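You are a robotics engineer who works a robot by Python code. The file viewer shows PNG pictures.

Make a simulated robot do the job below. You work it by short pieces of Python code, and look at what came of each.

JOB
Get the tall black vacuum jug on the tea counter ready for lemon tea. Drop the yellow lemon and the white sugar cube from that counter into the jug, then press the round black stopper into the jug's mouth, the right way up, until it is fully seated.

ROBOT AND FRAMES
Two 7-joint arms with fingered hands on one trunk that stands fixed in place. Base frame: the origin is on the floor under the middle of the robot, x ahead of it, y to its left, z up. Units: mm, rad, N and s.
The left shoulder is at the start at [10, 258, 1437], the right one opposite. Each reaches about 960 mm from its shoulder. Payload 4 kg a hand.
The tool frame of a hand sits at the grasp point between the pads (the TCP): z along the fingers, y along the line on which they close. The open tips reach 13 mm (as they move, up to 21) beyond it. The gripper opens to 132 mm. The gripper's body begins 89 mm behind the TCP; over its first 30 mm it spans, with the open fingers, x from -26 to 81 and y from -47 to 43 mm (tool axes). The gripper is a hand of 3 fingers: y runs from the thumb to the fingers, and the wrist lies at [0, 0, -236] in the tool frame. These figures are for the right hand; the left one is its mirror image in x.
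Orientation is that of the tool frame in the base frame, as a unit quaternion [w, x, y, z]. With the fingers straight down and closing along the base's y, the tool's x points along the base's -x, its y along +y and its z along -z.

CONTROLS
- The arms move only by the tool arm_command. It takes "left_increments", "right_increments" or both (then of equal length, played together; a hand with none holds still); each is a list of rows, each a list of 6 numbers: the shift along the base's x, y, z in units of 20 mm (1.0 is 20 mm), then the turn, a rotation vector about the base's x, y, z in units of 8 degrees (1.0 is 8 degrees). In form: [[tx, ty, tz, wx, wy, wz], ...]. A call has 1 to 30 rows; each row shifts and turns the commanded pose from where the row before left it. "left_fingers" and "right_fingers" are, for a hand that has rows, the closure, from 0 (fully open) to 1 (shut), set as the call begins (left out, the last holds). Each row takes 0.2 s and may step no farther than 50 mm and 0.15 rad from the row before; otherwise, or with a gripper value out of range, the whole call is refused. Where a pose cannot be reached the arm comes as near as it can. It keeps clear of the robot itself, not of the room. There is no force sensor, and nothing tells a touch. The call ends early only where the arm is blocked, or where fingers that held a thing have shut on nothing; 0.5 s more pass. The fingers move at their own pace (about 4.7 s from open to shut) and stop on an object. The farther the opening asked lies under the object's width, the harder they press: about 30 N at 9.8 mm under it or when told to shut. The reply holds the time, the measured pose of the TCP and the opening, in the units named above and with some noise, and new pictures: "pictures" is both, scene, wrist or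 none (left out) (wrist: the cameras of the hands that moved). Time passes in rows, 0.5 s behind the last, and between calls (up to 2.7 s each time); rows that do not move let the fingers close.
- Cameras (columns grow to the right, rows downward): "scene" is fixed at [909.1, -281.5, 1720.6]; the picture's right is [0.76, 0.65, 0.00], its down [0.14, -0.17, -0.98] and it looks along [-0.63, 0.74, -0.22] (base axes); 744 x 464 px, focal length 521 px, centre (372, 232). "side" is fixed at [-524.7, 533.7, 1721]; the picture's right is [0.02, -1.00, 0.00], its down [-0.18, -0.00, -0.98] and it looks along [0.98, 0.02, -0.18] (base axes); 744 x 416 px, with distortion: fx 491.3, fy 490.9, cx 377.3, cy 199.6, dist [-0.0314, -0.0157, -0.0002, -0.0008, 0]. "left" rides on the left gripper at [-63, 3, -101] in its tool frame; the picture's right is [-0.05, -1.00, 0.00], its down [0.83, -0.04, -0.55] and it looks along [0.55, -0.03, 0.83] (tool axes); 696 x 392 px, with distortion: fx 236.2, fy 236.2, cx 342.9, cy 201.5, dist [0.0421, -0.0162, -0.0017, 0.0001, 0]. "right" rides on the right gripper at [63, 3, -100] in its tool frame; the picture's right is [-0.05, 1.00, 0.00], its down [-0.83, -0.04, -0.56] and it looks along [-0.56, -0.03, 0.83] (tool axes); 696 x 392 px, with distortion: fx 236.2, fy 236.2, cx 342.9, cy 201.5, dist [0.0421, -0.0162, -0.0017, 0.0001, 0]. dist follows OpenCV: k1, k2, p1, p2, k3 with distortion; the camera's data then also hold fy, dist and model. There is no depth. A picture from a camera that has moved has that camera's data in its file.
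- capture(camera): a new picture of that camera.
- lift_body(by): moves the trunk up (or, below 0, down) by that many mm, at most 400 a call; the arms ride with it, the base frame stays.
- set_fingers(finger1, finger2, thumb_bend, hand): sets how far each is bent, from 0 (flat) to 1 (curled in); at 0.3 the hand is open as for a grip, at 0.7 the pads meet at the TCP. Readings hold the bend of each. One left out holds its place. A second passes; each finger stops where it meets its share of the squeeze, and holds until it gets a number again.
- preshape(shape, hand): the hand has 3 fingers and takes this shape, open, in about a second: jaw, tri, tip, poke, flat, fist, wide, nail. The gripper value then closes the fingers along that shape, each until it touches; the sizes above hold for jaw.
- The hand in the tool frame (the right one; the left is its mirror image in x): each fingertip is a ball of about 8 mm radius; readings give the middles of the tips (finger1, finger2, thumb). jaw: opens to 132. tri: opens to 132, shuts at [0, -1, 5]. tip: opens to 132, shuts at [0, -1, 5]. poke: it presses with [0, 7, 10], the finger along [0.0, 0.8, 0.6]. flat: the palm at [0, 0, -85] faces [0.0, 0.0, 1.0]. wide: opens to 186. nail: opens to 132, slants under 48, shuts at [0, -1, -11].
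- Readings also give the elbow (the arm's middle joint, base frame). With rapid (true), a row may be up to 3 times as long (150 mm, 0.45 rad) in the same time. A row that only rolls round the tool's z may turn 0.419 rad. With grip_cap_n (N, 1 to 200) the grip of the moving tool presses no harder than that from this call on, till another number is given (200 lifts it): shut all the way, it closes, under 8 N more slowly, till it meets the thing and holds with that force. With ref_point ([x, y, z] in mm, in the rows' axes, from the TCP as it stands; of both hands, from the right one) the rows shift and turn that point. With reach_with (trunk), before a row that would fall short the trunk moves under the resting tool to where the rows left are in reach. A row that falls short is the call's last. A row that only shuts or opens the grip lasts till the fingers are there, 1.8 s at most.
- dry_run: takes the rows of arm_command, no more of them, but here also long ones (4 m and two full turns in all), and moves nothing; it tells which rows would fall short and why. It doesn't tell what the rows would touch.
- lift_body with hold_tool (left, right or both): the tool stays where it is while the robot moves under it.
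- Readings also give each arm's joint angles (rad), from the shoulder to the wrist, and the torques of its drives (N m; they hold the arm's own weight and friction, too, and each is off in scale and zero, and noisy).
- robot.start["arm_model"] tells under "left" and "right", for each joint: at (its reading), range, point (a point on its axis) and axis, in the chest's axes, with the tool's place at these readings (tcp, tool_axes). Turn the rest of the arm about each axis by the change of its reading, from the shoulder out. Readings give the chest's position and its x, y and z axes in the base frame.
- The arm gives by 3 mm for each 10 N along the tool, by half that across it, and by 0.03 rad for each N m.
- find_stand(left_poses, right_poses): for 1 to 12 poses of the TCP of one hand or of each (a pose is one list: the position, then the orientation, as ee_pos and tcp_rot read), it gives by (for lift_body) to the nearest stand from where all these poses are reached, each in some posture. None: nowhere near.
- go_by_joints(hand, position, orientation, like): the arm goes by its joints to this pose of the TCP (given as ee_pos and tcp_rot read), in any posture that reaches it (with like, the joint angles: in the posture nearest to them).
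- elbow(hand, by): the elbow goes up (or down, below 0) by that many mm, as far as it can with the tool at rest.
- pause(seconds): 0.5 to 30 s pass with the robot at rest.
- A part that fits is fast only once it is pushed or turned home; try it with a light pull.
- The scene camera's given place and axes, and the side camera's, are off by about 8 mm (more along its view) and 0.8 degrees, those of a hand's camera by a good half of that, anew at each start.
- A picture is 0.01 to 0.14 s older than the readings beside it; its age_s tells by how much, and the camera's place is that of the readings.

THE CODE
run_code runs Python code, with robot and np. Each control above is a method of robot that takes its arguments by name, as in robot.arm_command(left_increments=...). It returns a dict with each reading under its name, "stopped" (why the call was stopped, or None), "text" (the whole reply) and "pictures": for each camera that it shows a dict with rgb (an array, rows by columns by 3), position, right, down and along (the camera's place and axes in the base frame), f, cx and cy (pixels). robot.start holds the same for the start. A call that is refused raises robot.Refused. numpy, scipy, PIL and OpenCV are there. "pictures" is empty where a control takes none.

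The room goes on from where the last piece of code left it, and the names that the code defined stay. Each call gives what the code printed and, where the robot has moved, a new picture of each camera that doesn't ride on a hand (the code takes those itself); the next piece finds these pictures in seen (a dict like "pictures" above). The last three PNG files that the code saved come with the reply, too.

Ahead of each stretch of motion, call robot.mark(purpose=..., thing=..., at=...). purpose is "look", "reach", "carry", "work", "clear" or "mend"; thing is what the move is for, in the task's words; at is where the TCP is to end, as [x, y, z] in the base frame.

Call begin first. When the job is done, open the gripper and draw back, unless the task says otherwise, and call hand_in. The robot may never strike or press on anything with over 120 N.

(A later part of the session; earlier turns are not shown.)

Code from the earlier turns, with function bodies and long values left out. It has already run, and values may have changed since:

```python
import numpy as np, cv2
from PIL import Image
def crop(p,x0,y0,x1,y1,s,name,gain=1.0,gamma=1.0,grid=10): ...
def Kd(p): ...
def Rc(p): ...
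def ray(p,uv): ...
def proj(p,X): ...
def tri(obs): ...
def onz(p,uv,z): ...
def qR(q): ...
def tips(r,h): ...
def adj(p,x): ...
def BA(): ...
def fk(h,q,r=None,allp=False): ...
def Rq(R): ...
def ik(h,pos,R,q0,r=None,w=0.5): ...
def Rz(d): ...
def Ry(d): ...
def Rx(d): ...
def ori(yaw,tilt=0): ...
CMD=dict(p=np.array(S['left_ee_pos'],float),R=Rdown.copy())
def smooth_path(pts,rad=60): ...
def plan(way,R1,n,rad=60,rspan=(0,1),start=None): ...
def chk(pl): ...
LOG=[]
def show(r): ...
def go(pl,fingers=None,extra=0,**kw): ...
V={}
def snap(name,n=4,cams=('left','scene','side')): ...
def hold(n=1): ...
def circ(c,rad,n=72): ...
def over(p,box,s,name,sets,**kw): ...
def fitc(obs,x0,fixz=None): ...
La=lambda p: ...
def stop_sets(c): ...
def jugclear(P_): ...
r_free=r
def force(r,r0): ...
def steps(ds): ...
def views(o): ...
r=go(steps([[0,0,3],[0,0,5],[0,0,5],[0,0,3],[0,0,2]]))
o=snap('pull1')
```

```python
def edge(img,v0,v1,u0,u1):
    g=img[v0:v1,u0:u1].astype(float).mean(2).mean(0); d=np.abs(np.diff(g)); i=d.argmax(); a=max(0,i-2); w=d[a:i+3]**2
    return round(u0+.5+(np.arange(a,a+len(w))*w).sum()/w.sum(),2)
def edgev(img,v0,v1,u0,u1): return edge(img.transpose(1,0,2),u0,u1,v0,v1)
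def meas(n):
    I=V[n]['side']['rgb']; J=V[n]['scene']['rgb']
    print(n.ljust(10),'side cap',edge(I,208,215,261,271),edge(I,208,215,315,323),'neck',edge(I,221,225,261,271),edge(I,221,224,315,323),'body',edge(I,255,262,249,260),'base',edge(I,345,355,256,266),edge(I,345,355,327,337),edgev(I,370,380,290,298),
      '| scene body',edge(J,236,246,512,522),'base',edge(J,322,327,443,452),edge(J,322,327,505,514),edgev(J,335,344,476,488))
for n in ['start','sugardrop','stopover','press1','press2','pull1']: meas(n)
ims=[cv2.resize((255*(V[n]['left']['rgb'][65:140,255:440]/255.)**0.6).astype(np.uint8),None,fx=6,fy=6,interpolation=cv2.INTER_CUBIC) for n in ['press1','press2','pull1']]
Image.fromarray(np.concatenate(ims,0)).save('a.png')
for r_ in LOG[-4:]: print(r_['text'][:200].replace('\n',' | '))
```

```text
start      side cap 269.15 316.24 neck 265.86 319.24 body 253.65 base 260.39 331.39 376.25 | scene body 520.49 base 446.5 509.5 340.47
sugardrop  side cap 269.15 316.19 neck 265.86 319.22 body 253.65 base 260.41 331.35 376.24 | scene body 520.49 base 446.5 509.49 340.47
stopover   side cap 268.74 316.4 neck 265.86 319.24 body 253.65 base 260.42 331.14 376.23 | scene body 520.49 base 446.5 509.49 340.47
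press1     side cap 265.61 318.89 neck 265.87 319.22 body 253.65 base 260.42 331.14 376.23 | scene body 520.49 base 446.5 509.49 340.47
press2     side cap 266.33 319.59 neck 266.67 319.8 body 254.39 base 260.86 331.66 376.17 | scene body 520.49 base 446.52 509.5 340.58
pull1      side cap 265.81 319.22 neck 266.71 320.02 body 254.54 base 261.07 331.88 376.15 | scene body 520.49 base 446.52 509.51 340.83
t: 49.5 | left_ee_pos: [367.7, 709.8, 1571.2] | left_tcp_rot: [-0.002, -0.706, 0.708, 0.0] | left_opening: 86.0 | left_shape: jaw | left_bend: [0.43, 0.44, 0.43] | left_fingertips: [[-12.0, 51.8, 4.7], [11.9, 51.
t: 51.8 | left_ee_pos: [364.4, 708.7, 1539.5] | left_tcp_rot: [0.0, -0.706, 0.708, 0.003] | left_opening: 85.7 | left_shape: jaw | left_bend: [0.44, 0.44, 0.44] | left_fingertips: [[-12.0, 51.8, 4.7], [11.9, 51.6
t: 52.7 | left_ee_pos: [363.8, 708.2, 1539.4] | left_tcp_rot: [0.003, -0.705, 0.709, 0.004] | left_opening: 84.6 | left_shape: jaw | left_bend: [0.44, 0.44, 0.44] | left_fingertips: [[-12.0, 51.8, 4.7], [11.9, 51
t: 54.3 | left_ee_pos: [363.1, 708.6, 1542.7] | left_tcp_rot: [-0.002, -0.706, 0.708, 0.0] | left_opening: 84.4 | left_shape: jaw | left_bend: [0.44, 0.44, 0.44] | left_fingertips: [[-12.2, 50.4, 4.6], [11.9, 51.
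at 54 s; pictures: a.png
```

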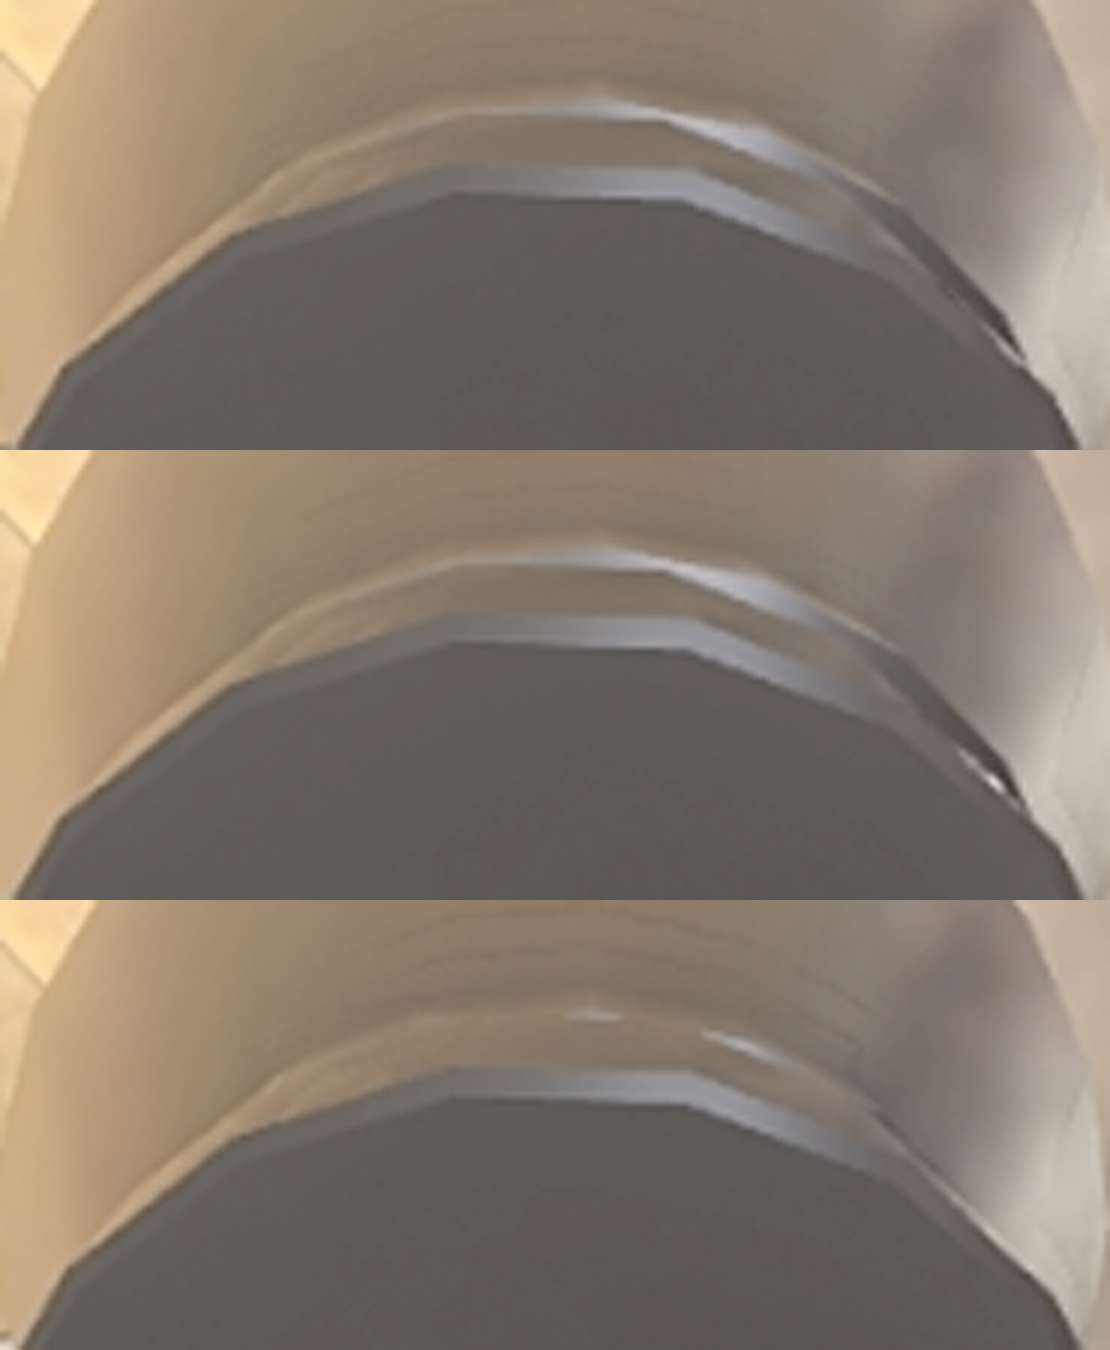

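```python
r_free2=r
robot.mark(purpose='mend',thing='round black stopper',at=[364,707,1563])
r=go(steps([[0,0,3],[.2,-.3,7],[.2,-.3,7],[.1,-.2,3]]),fingers=1.0,grip_cap_n=200)
r_free=r
o=snap('clear2'); o['r']=r
I=o['side']['rgb']; print('cap',edge(I,196,203,261,271),edge(I,196,203,315,323)); meas('clear2')
robot.mark(purpose='work',thing='round black stopper',at=[364,707,1540])
r=go(steps([[0,0,-3],[0,0,-6],[0,0,-6],[0,0,-4],[0,0,-4]]+[[.4,.62,-4]]*6+[[.2,.3,-2],[.1,.15,-1],[0,0,0]]))
print('F',force(r,r_free),CMD['p'])
o=snap('press3'); o['r']=r; views(o); meas('press3')
```

```text
stopped None t 56.2
  left_ee_pos [365.5, 707.3, 1563.3]
  left_tcp_rot [-0.002, -0.706, 0.708, 0.0]
  left_opening 84.4
  left_shape jaw
  left_bend [0.44, 0.44, 0.44]
  left_fingertips [[-12.2, 50.4, 4.6], [11.9, 51.6, 5.3], [0.2, -56.1, 4.4]]
  left_joint angles [2.513, 0.258, 1.63, 0.995, 0.628, 1.798, -1.344]
  left_joint torques [15.18, -11.21, -5.07, -6.07, 0.66, -0.34, 0.04]
  left_elbow [202.1, 376.4, 1692.1]
  chest position [-26.8, 3.4, 1436.5]
  err pos [1.4 0.2 0.3] rot deg [-0.162  0.162 -0.162]
cap 266.43 319.74
clear2     side cap 269.22 315.57 neck 266.71 320.03 body 254.54 base 261.07 331.87 376.14 | scene body 520.49 base 446.51 509.5 340.83
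stopped None t 59.1
  left_ee_pos [367.3, 705.9, 1536.5]
  left_tcp_rot [0.008, -0.704, 0.71, 0.004]
  left_opening 83.6
  left_shape jaw
  left_bend [0.44, 0.44, 0.45]
  left_fingertips [[-12.0, 51.7, 3.7], [12.3, 51.1, 4.2], [0.2, -55.1, 3.2]]
  left_joint angles [2.485, 0.232, 1.653, 1.096, 0.644, 1.703, -1.37]
  left_joint torques [-1.36, 2.71, 4.32, 6.01, -1.07, 0.81, 0.12]
  left_elbow [208.4, 365.3, 1689.7]
  chest position [-31.4, -2.5, 1436.5]
  err pos [ 0.5  -5.37 23.5 ] rot deg [ 0.972 -0.324 -0.486]
F [-2.784  3.482 44.148] [ 366.8   711.27 1513.  ]
press3     side cap 266.72 320.04 neck 266.74 320.09 body 254.61 base 261.19 331.96 376.07 | scene body 520.49 base 446.51 509.5 340.92
at 59 s; pictures: scene, side, a.png, b.png, c.png
```

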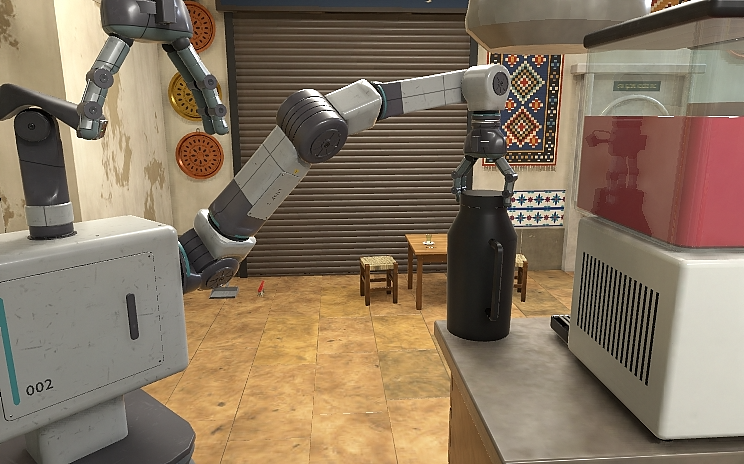

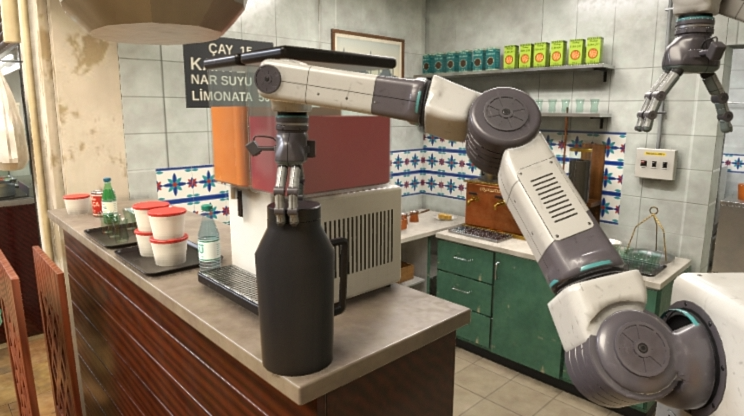

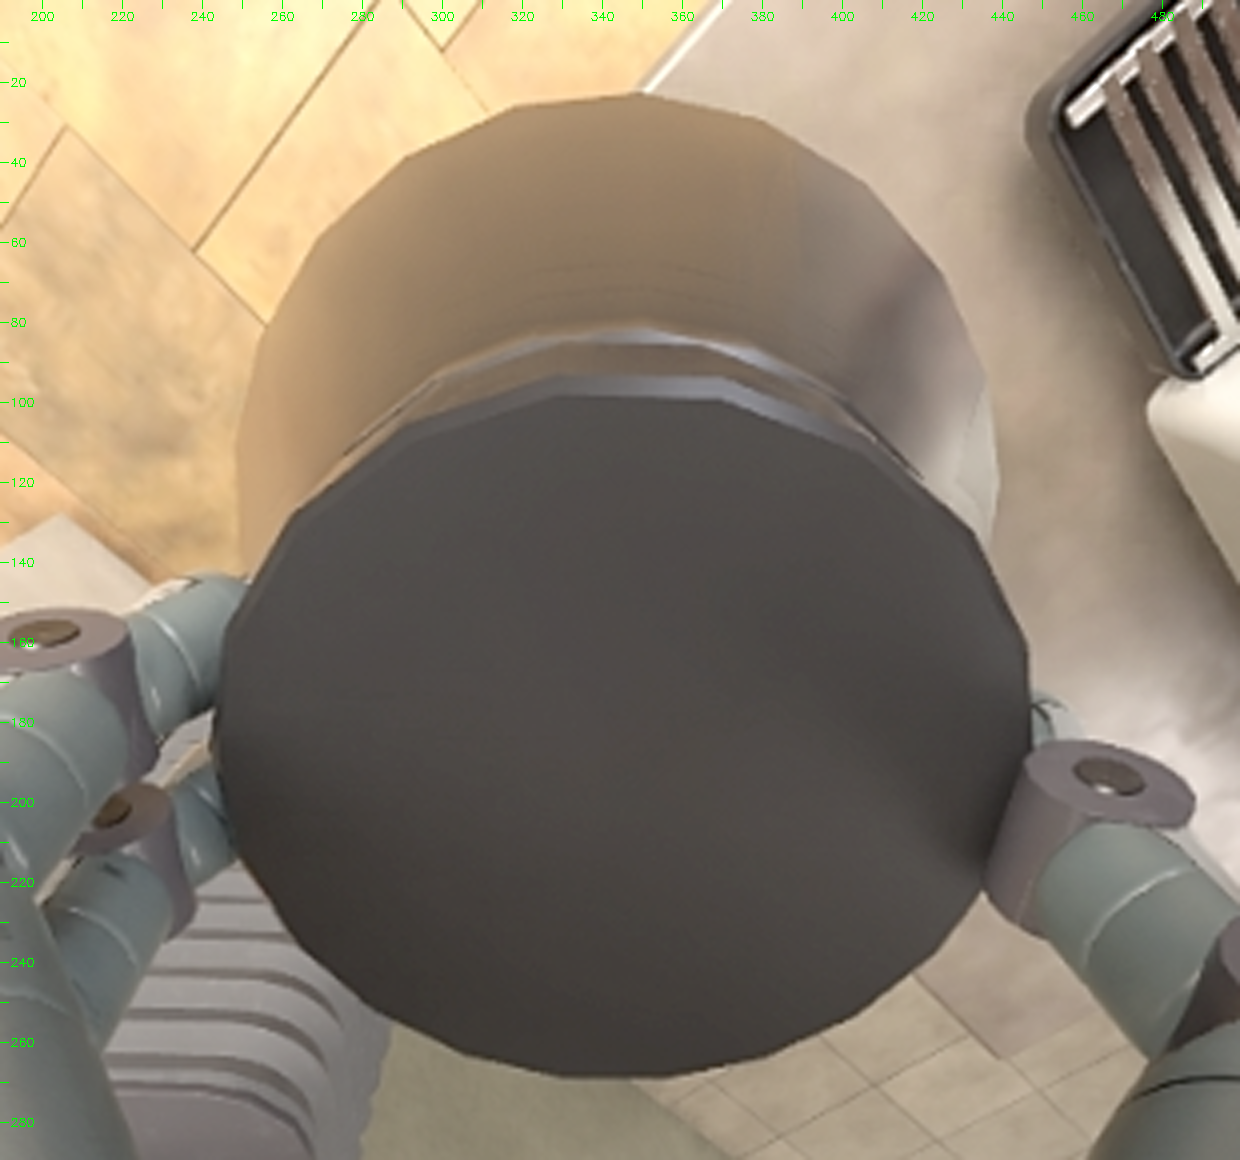

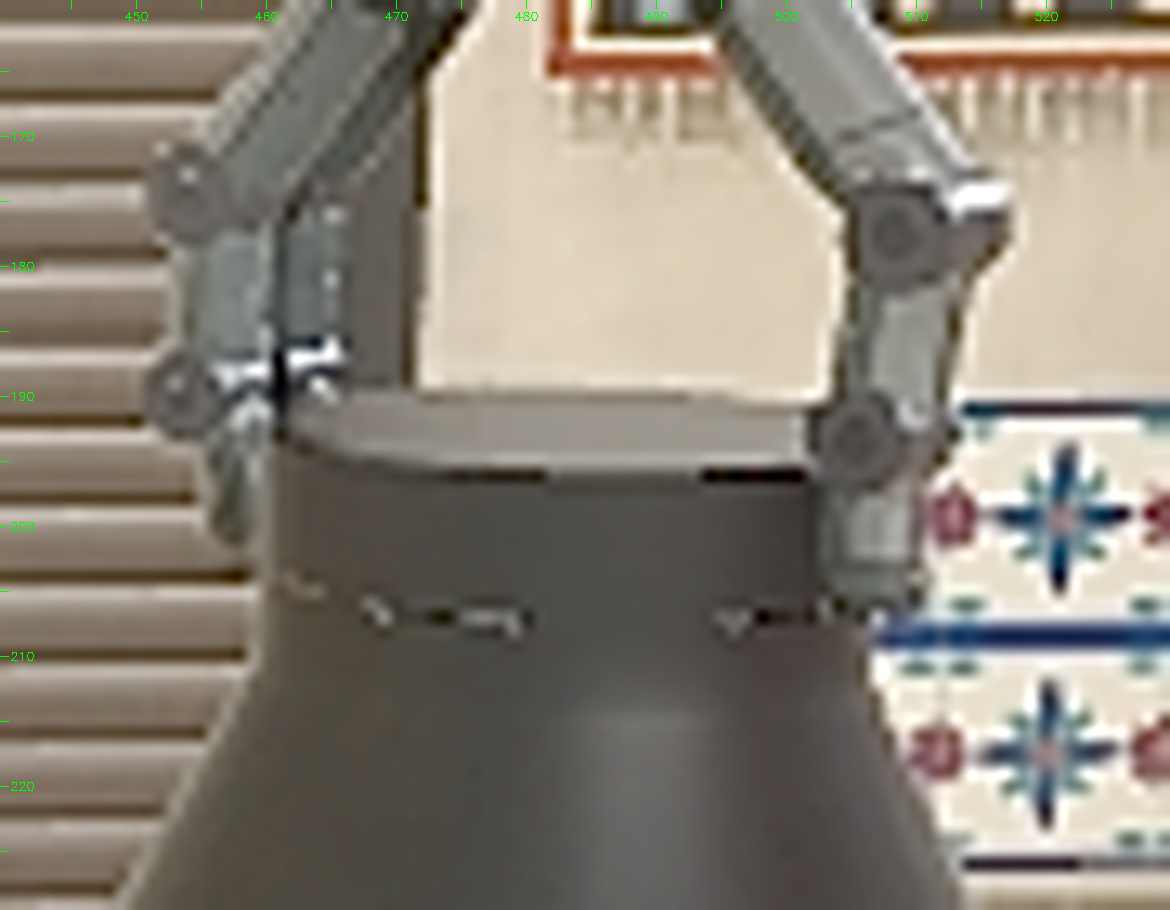

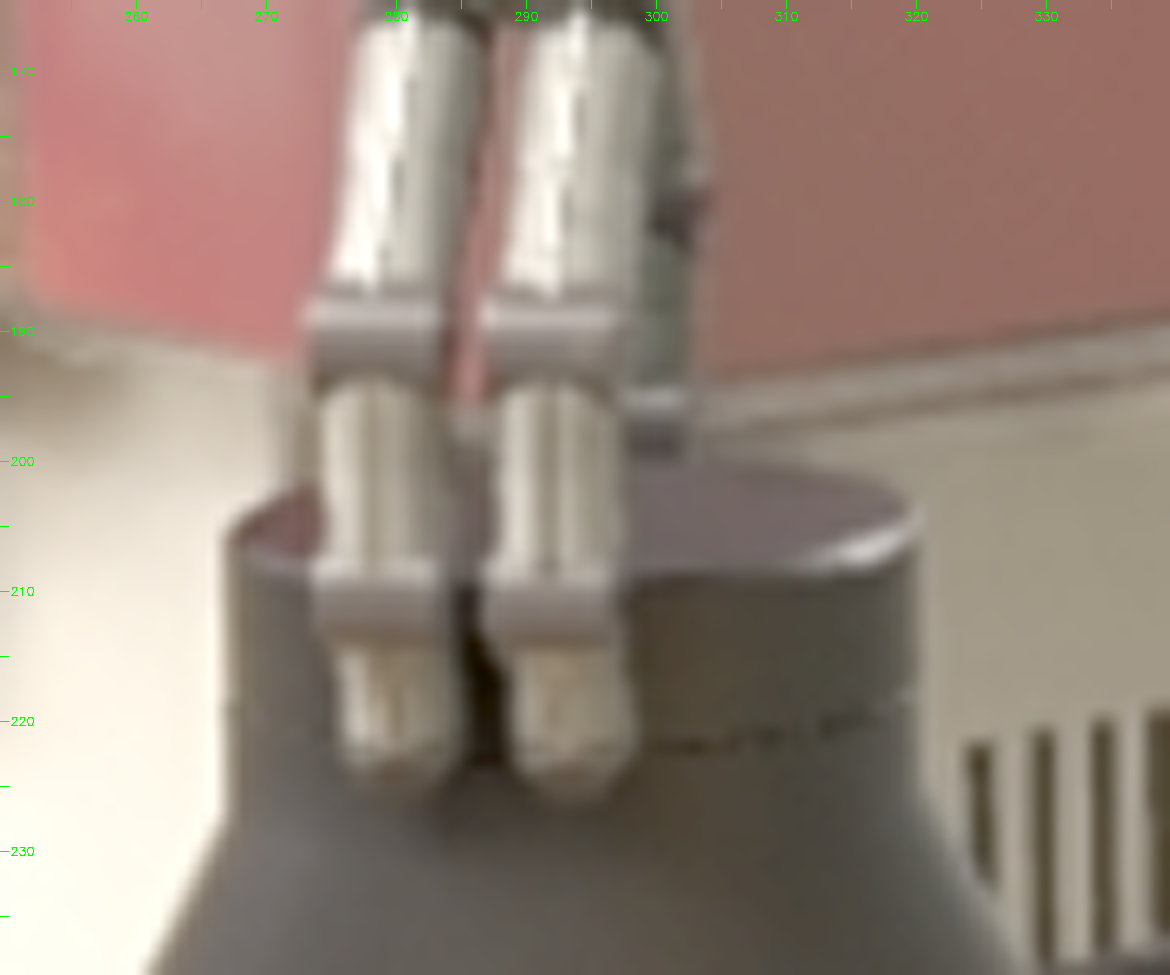

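```python
r=go(steps([np.array([-2.7,-4.17,24])*f for f in [.12,.24,.28,.24,.12]]))
print('F',force(r,r_free2),CMD['p'])
o=snap('neutral'); o['r']=r; meas('neutral')
def cmpv(ns):
    ims=[cv2.resize((255*(V[n]['left']['rgb'][65:140,255:440]/255.)**0.6).astype(np.uint8),None,fx=6,fy=6,interpolation=cv2.INTER_CUBIC) for n in ns]
    Image.fromarray(np.concatenate(ims,0)).save('a.png')
    ims=[cv2.resize((255*(np.concatenate([V[n]['side']['rgb'][192:232,258:328],V[n]['scene']['rgb'][178:218,448:518]],1)/255.)**0.6).astype(np.uint8),None,fx=9,fy=9,interpolation=cv2.INTER_CUBIC) for n in ns]
    Image.fromarray(np.concatenate(ims,0)).save('b.png')
def toph(n):
    I=V[n]['side']['rgb'].astype(float).mean(2)[203:210,312:317]; w=np.clip(I-90,0,None); 
    H=V[n]['left']['rgb']
    return round(203+(w.sum(1)*np.arange(7)).sum()/w.sum(),2), edgev(H,255,275,335,352), edgev(H,17,30,345,352)
for n in ['press1','press2','pull1','press3','neutral']: print(n,toph(n))
cmpv(['press3','neutral'])
```

```text
stopped None t 60.3
  left_ee_pos [366.0, 708.5, 1536.0]
  left_tcp_rot [-0.001, -0.706, 0.708, -0.001]
  left_opening 83.7
  left_shape jaw
  left_bend [0.44, 0.44, 0.45]
  left_fingertips [[-12.1, 51.8, 5.2], [12.3, 51.1, 4.2], [0.2, -55.1, 3.2]]
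  left_joint angles [2.494, 0.23, 1.646, 1.093, 0.639, 1.726, -1.37]
  left_joint torques [13.77, -9.35, -5.24, -5.17, 0.45, -0.29, 0.09]
  left_elbow [205.5, 365.9, 1695.3]
  chest position [-27.4, 2.4, 1437.1]
  err pos [ 1.9  1.4 -1. ] rot deg [-0.162  0.    -0.162]
F [ 0.968 -0.615  3.477] [ 364.1  707.1 1537. ]
neutral    side cap 266.59 319.51 neck 266.72 320.04 body 254.57 base 261.12 331.89 376.04 | scene body 520.49 base 446.52 509.49 340.92
press1 (np.float64(206.88), np.float64(263.27), np.float64(22.49))
press2 (np.float64(206.99), np.float64(264.51), np.float64(22.49))
pull1 (np.float64(205.63), np.float64(262.84), np.float64(23.83))
press3 (np.float64(206.78), np.float64(269.24), np.float64(22.64))
neutral (np.float64(206.68), np.float64(266.97), np.float64(21.57))
at 60 s; pictures: scene, side, a.png, b.png
```

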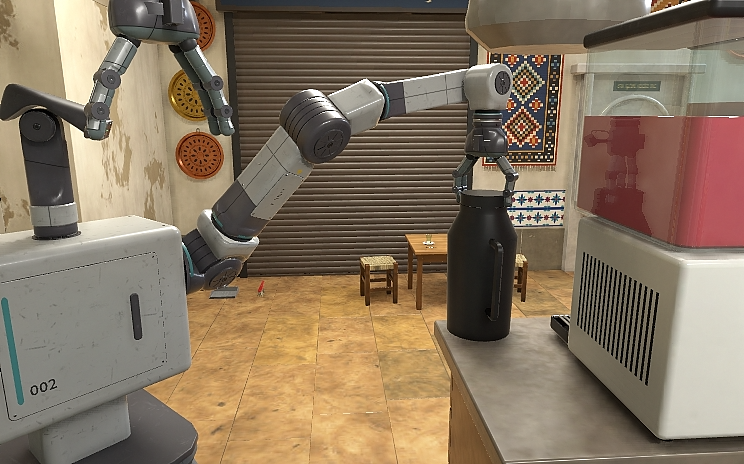

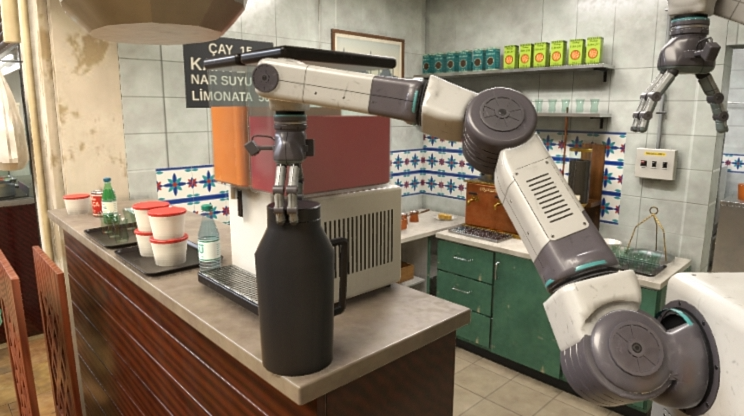

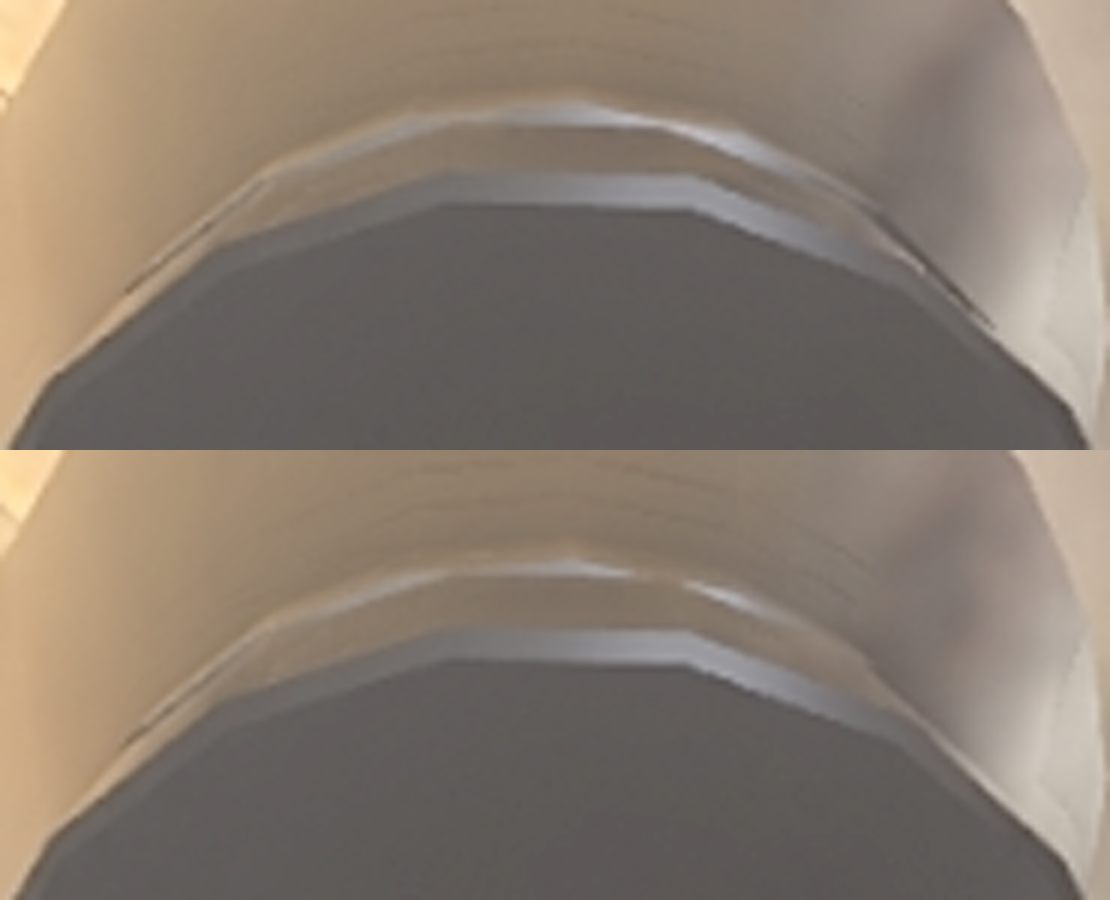

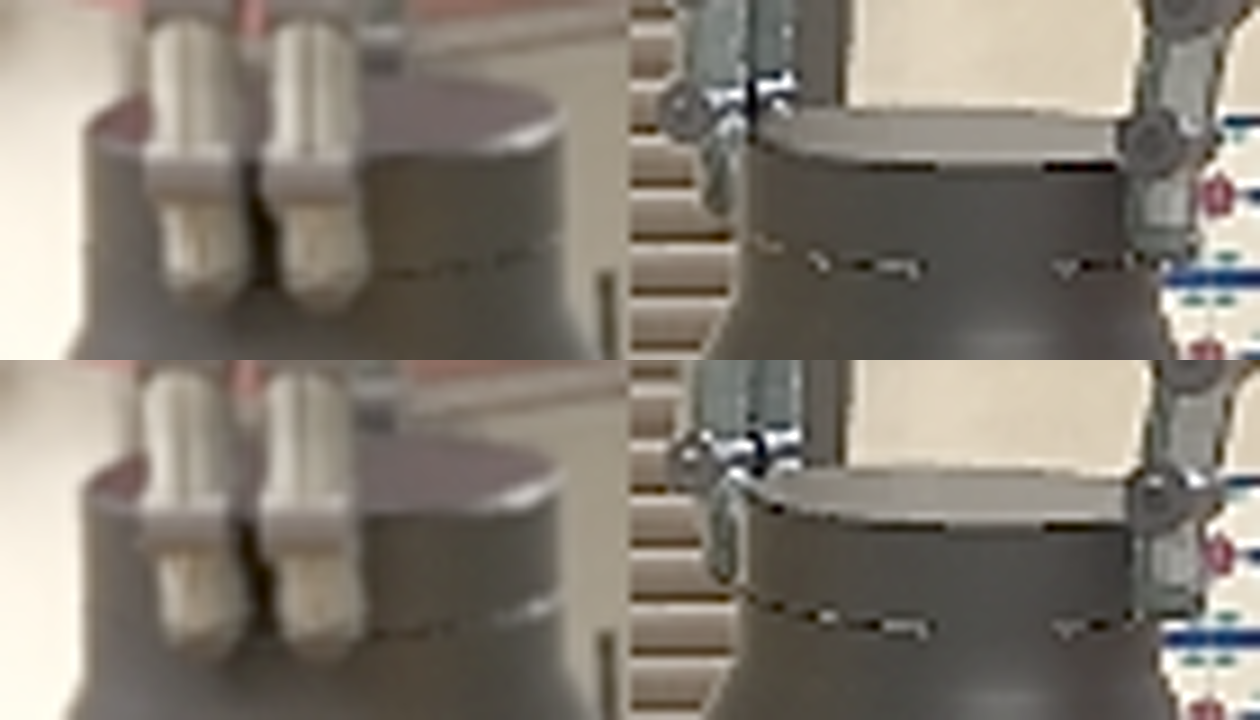

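```python
r=go(steps([[0,0,1.5],[0,0,1.5]]))
print('F',force(r,r_free2),force(r,r_free),CMD['p'])
o=snap('pull2'); o['r']=r; meas('pull2')
for n in ['neutral','pull2']: print(n,toph(n))
cmpv(['neutral','pull2'])
```

```text
stopped None t 61.0
  left_ee_pos [365.4, 708.8, 1540.2]
  left_tcp_rot [-0.002, -0.706, 0.708, -0.001]
  left_opening 83.6
  left_shape jaw
  left_bend [0.44, 0.44, 0.45]
  left_fingertips [[-12.1, 51.8, 5.2], [12.1, 50.7, 4.9], [0.4, -56.3, 2.3]]
  left_joint angles [2.496, 0.23, 1.642, 1.089, 0.635, 1.733, -1.37]
  left_joint torques [15.03, -10.09, -5.49, -6.58, 0.73, -0.13, 0.1]
  left_elbow [202.8, 365.5, 1696.5]
  chest position [-26.8, 2.4, 1435.8]
  err pos [1.3 1.7 0.2] rot deg [-0.243  0.081 -0.162]
F [ 0.303 -1.213  0.349] [ 0.064 -1.873  0.289] [ 364.1  707.1 1540. ]
pull2      side cap 266.37 319.54 neck 266.72 320.08 body 254.57 base 261.13 331.81 376.04 | scene body 520.49 base 446.52 509.49 340.93
neutral (np.float64(206.68), np.float64(266.97), np.float64(21.57))
pull2 (np.float64(205.41), np.float64(267.46), np.float64(22.12))
at 61 s; pictures: scene, side, a.png, b.png
```

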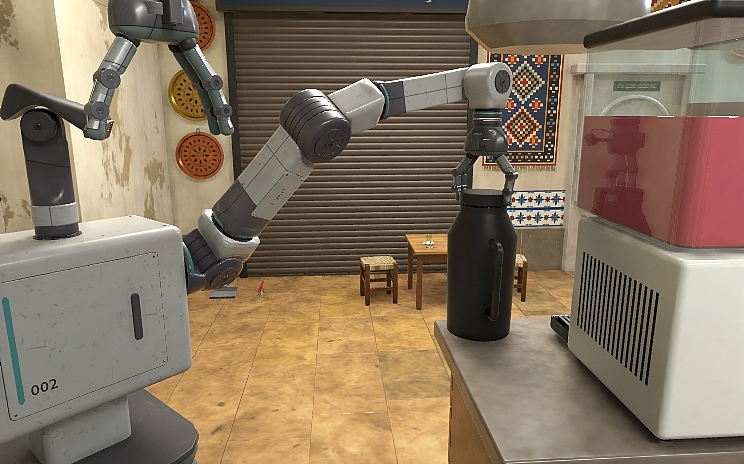

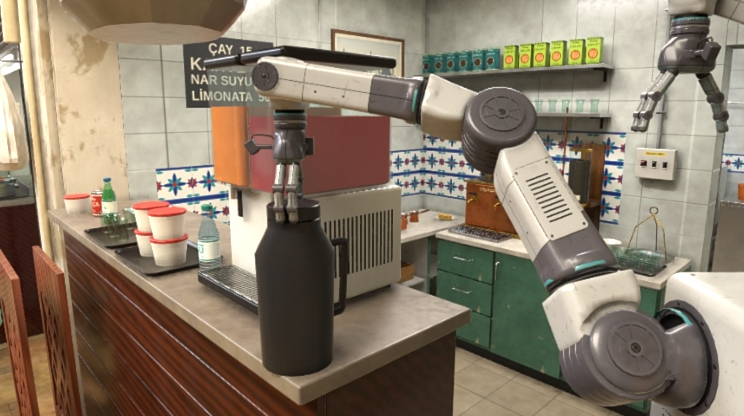

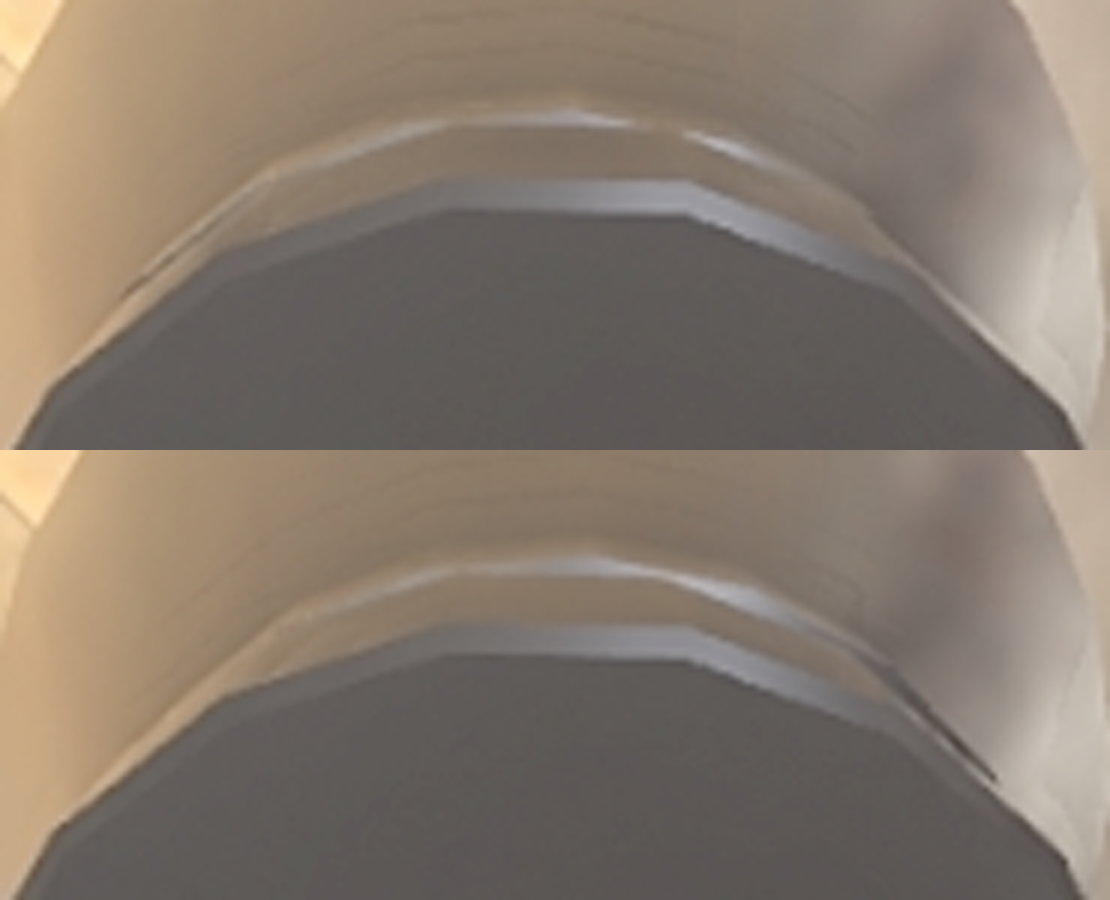

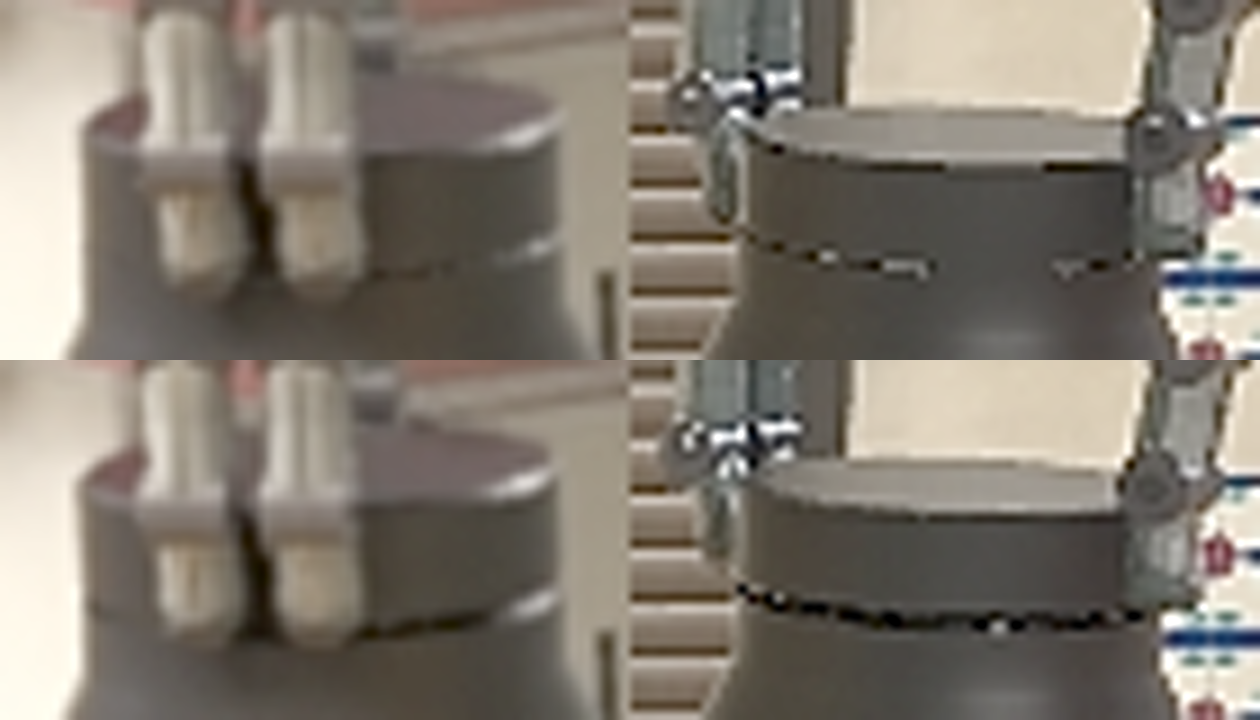

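```python
robot.mark(purpose='mend',thing='round black stopper',at=[365,707,1537])
r=go(steps([[0,0,5],[.2,0,12],[.2,0,14],[0,0,10],[0,0,3],[0,0,0],[0,0,-4],[0,0,-10],[0,0,-12],[0,0,-10],[0,0,-6],[0,0,-4],[0,0,-2]]))
print('F',force(r,r_free2),CMD['p'])
o=snap('set3'); o['r']=r; meas('set3'); print(toph('set3'))
cmpv(['neutral','set3'])
```

```text
stopped None t 63.9
  left_ee_pos [366.7, 709.1, 1537.8]
  left_tcp_rot [-0.001, -0.706, 0.708, -0.001]
  left_opening 83.6
  left_shape jaw
  left_bend [0.44, 0.44, 0.45]
  left_fingertips [[-12.1, 51.8, 5.2], [12.1, 50.7, 4.9], [0.4, -56.3, 2.3]]
  left_joint angles [2.501, 0.232, 1.656, 1.091, 0.627, 1.723, -1.361]
  left_joint torques [13.37, -8.98, -4.65, -5.8, 0.54, 0.02, 0.11]
  left_elbow [201.8, 364.2, 1695.0]
  chest position [-28.4, 2.1, 1436.1]
  err pos [2.2 2.  1.8] rot deg [-0.162  0.    -0.162]
F [-0.391 -0.995  4.21 ] [ 364.5  707.1 1536. ]
set3       side cap 266.62 319.65 neck 266.71 320.04 body 254.56 base 261.14 331.89 376.04 | scene body 520.49 base 446.52 509.5 340.93
(np.float64(206.67), np.float64(266.53), np.float64(21.48))
at 64 s; pictures: scene, side, a.png, b.png
```

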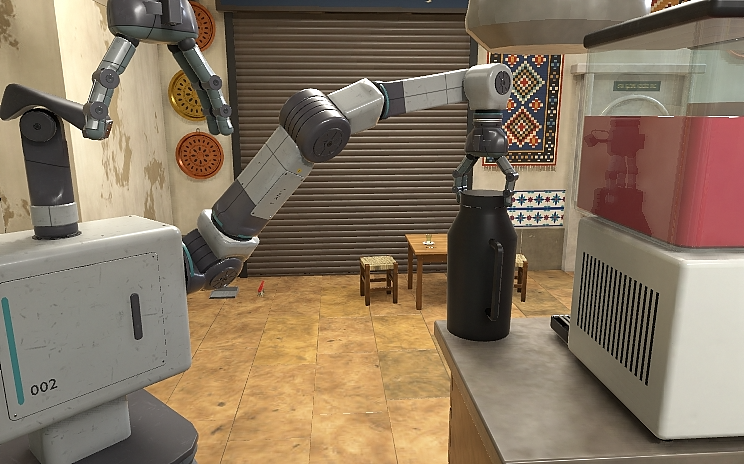

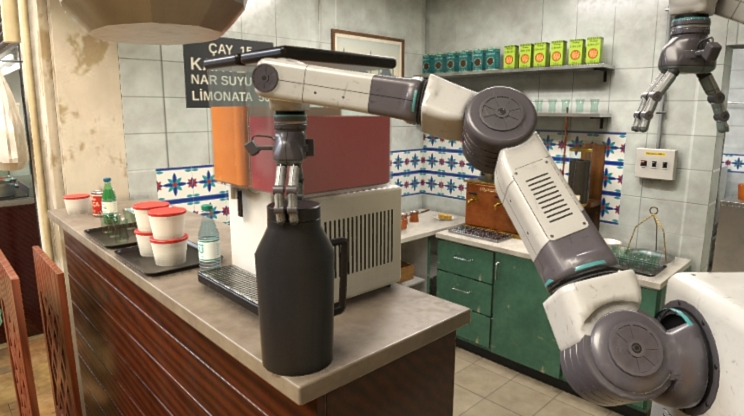

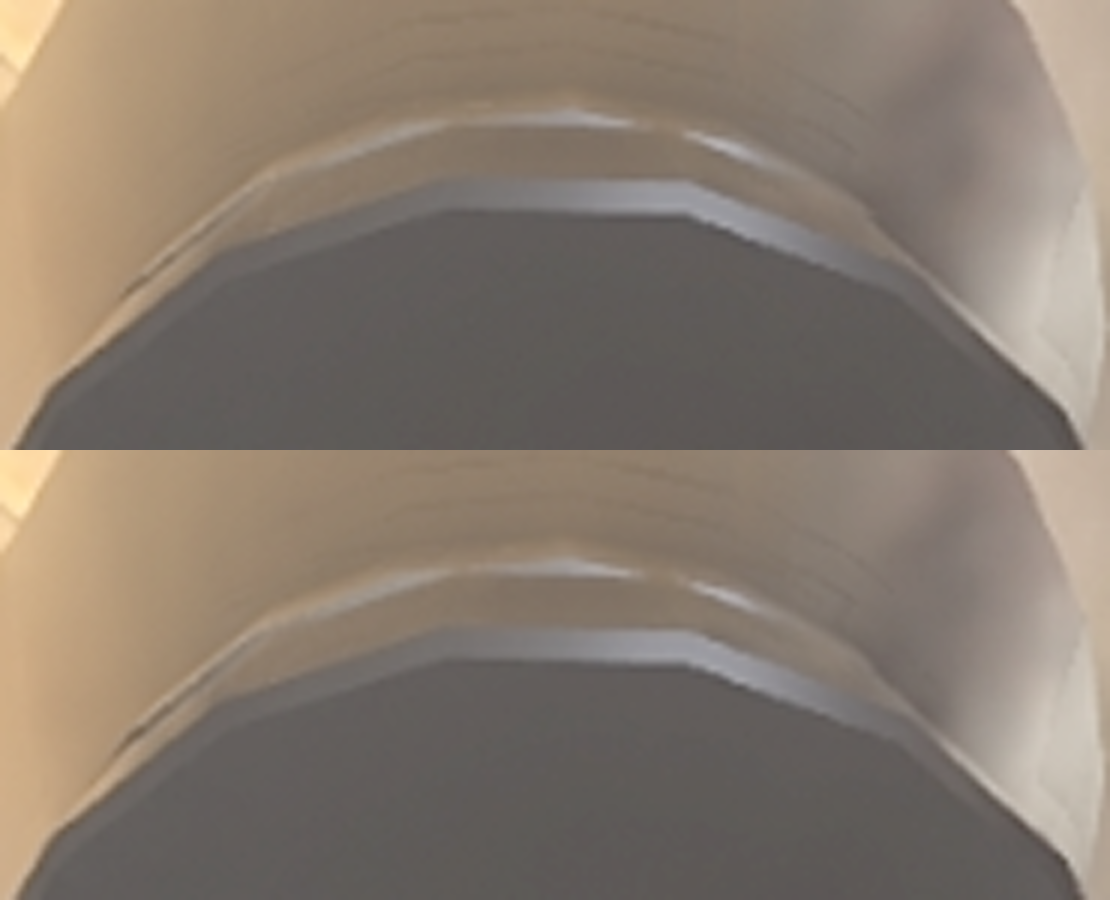

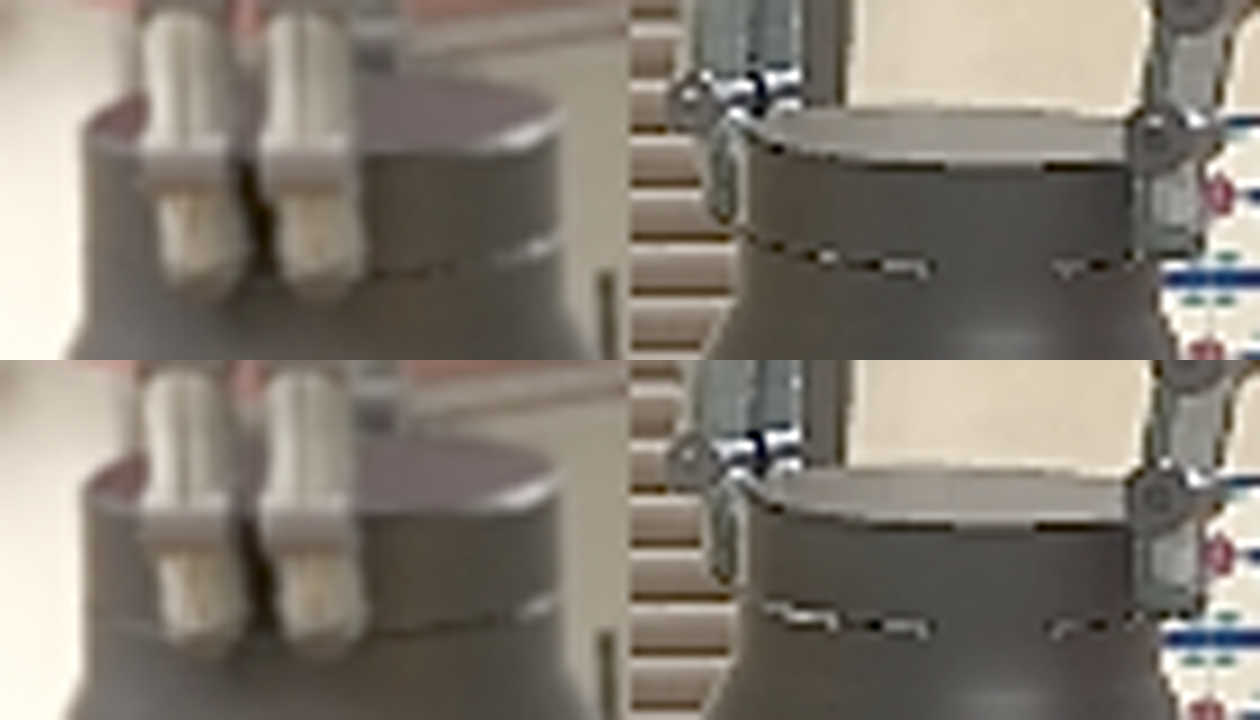

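```python
robot.mark(purpose='reach',thing='round black stopper',at=[368,707,1563])
r=go(hold(1),fingers=1-110/132)
r=go(plan([CMD['p']+[1.5,-1,34]],CMD['R'],4))
o=snap('rel'); o['r']=r; meas('rel'); print(toph('rel'))
r=go(steps([[0,0,-.5]]*10),fingers=1-48/132)
r_free3=r
o=snap('pretop'); o['r']=r; meas('pretop'); views(o); print(CMD['p'],tips(r,'left'))
```

```text
stopped None t 65.5
  left_ee_pos [366.7, 708.2, 1535.0]
  left_tcp_rot [-0.002, -0.706, 0.708, -0.001]
  left_opening 107.3
  left_shape jaw
  left_bend [0.37, 0.37, 0.38]
  left_fingertips [[-11.8, 62.9, 4.9], [12.4, 63.1, 5.0], [0.1, -64.4, 3.7]]
  left_joint angles [2.499, 0.232, 1.656, 1.094, 0.627, 1.721, -1.363]
  left_joint torques [14.44, -9.71, -5.15, -6.18, 0.73, -0.21, 0.06]
  left_elbow [204.9, 367.1, 1691.9]
  chest position [-28.1, 2.5, 1436.0]
  err pos [ 2.2  1.1 -1. ] rot deg [-0.243  0.081 -0.162]
stopped None t 66.9
  left_ee_pos [366.8, 708.6, 1569.8]
  left_tcp_rot [-0.002, -0.706, 0.708, -0.001]
  left_opening 107.3
  left_shape jaw
  left_bend [0.37, 0.37, 0.38]
  left_fingertips [[-11.8, 62.9, 4.9], [12.4, 63.1, 5.0], [0.1, -64.4, 3.7]]
  left_joint angles [2.513, 0.272, 1.625, 0.96, 0.634, 1.817, -1.335]
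  left_joint torques [13.8, -10.23, -4.73, -6.01, 0.77, -0.16, 0.13]
  left_elbow [198.0, 377.7, 1694.4]
  chest position [-28.1, 2.3, 1436.0]
  err pos [ 0.8  2.5 -0.2] rot deg [-0.243  0.081 -0.162]
rel        side cap 266.65 319.69 neck 266.71 320.03 body 254.57 base 261.14 331.83 376.04 | scene body 520.49 base 446.52 509.49 340.92
(np.float64(206.68), np.float64(263.32), np.float64(23.19))
stopped None t 70.2
  left_ee_pos [367.4, 706.5, 1566.0]
  left_tcp_rot [-0.002, -0.706, 0.708, -0.001]
  left_opening 47.4
  left_shape jaw
  left_bend [0.56, 0.55, 0.56]
  left_fingertips [[-11.7, 32.7, 5.5], [12.5, 31.8, 5.2], [0.1, -32.6, 4.3]]
  left_joint angles [2.512, 0.262, 1.628, 0.984, 0.632, 1.803, -1.339]
  left_joint torques [14.21, -10.11, -4.77, -5.94, 0.76, -0.26, 0.08]
  left_elbow [197.5, 379.1, 1691.2]
  chest position [-28.1, 2.6, 1436.0]
  err pos [1.4 0.4 1. ] rot deg [-0.243  0.081 -0.162]
pretop     side cap 266.65 319.68 neck 266.71 320.04 body 254.56 base 261.14 331.8 376.04 | scene body 520.49 base 446.52 509.49 340.92
[ 366.   706.1 1565. ] [[ 334.725  718.269 1560.496]
 [ 335.557  694.068 1560.898]
 [ 399.993  706.289 1561.655]]
at 70 s; pictures: scene, side, a.png, b.png, c.png
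```

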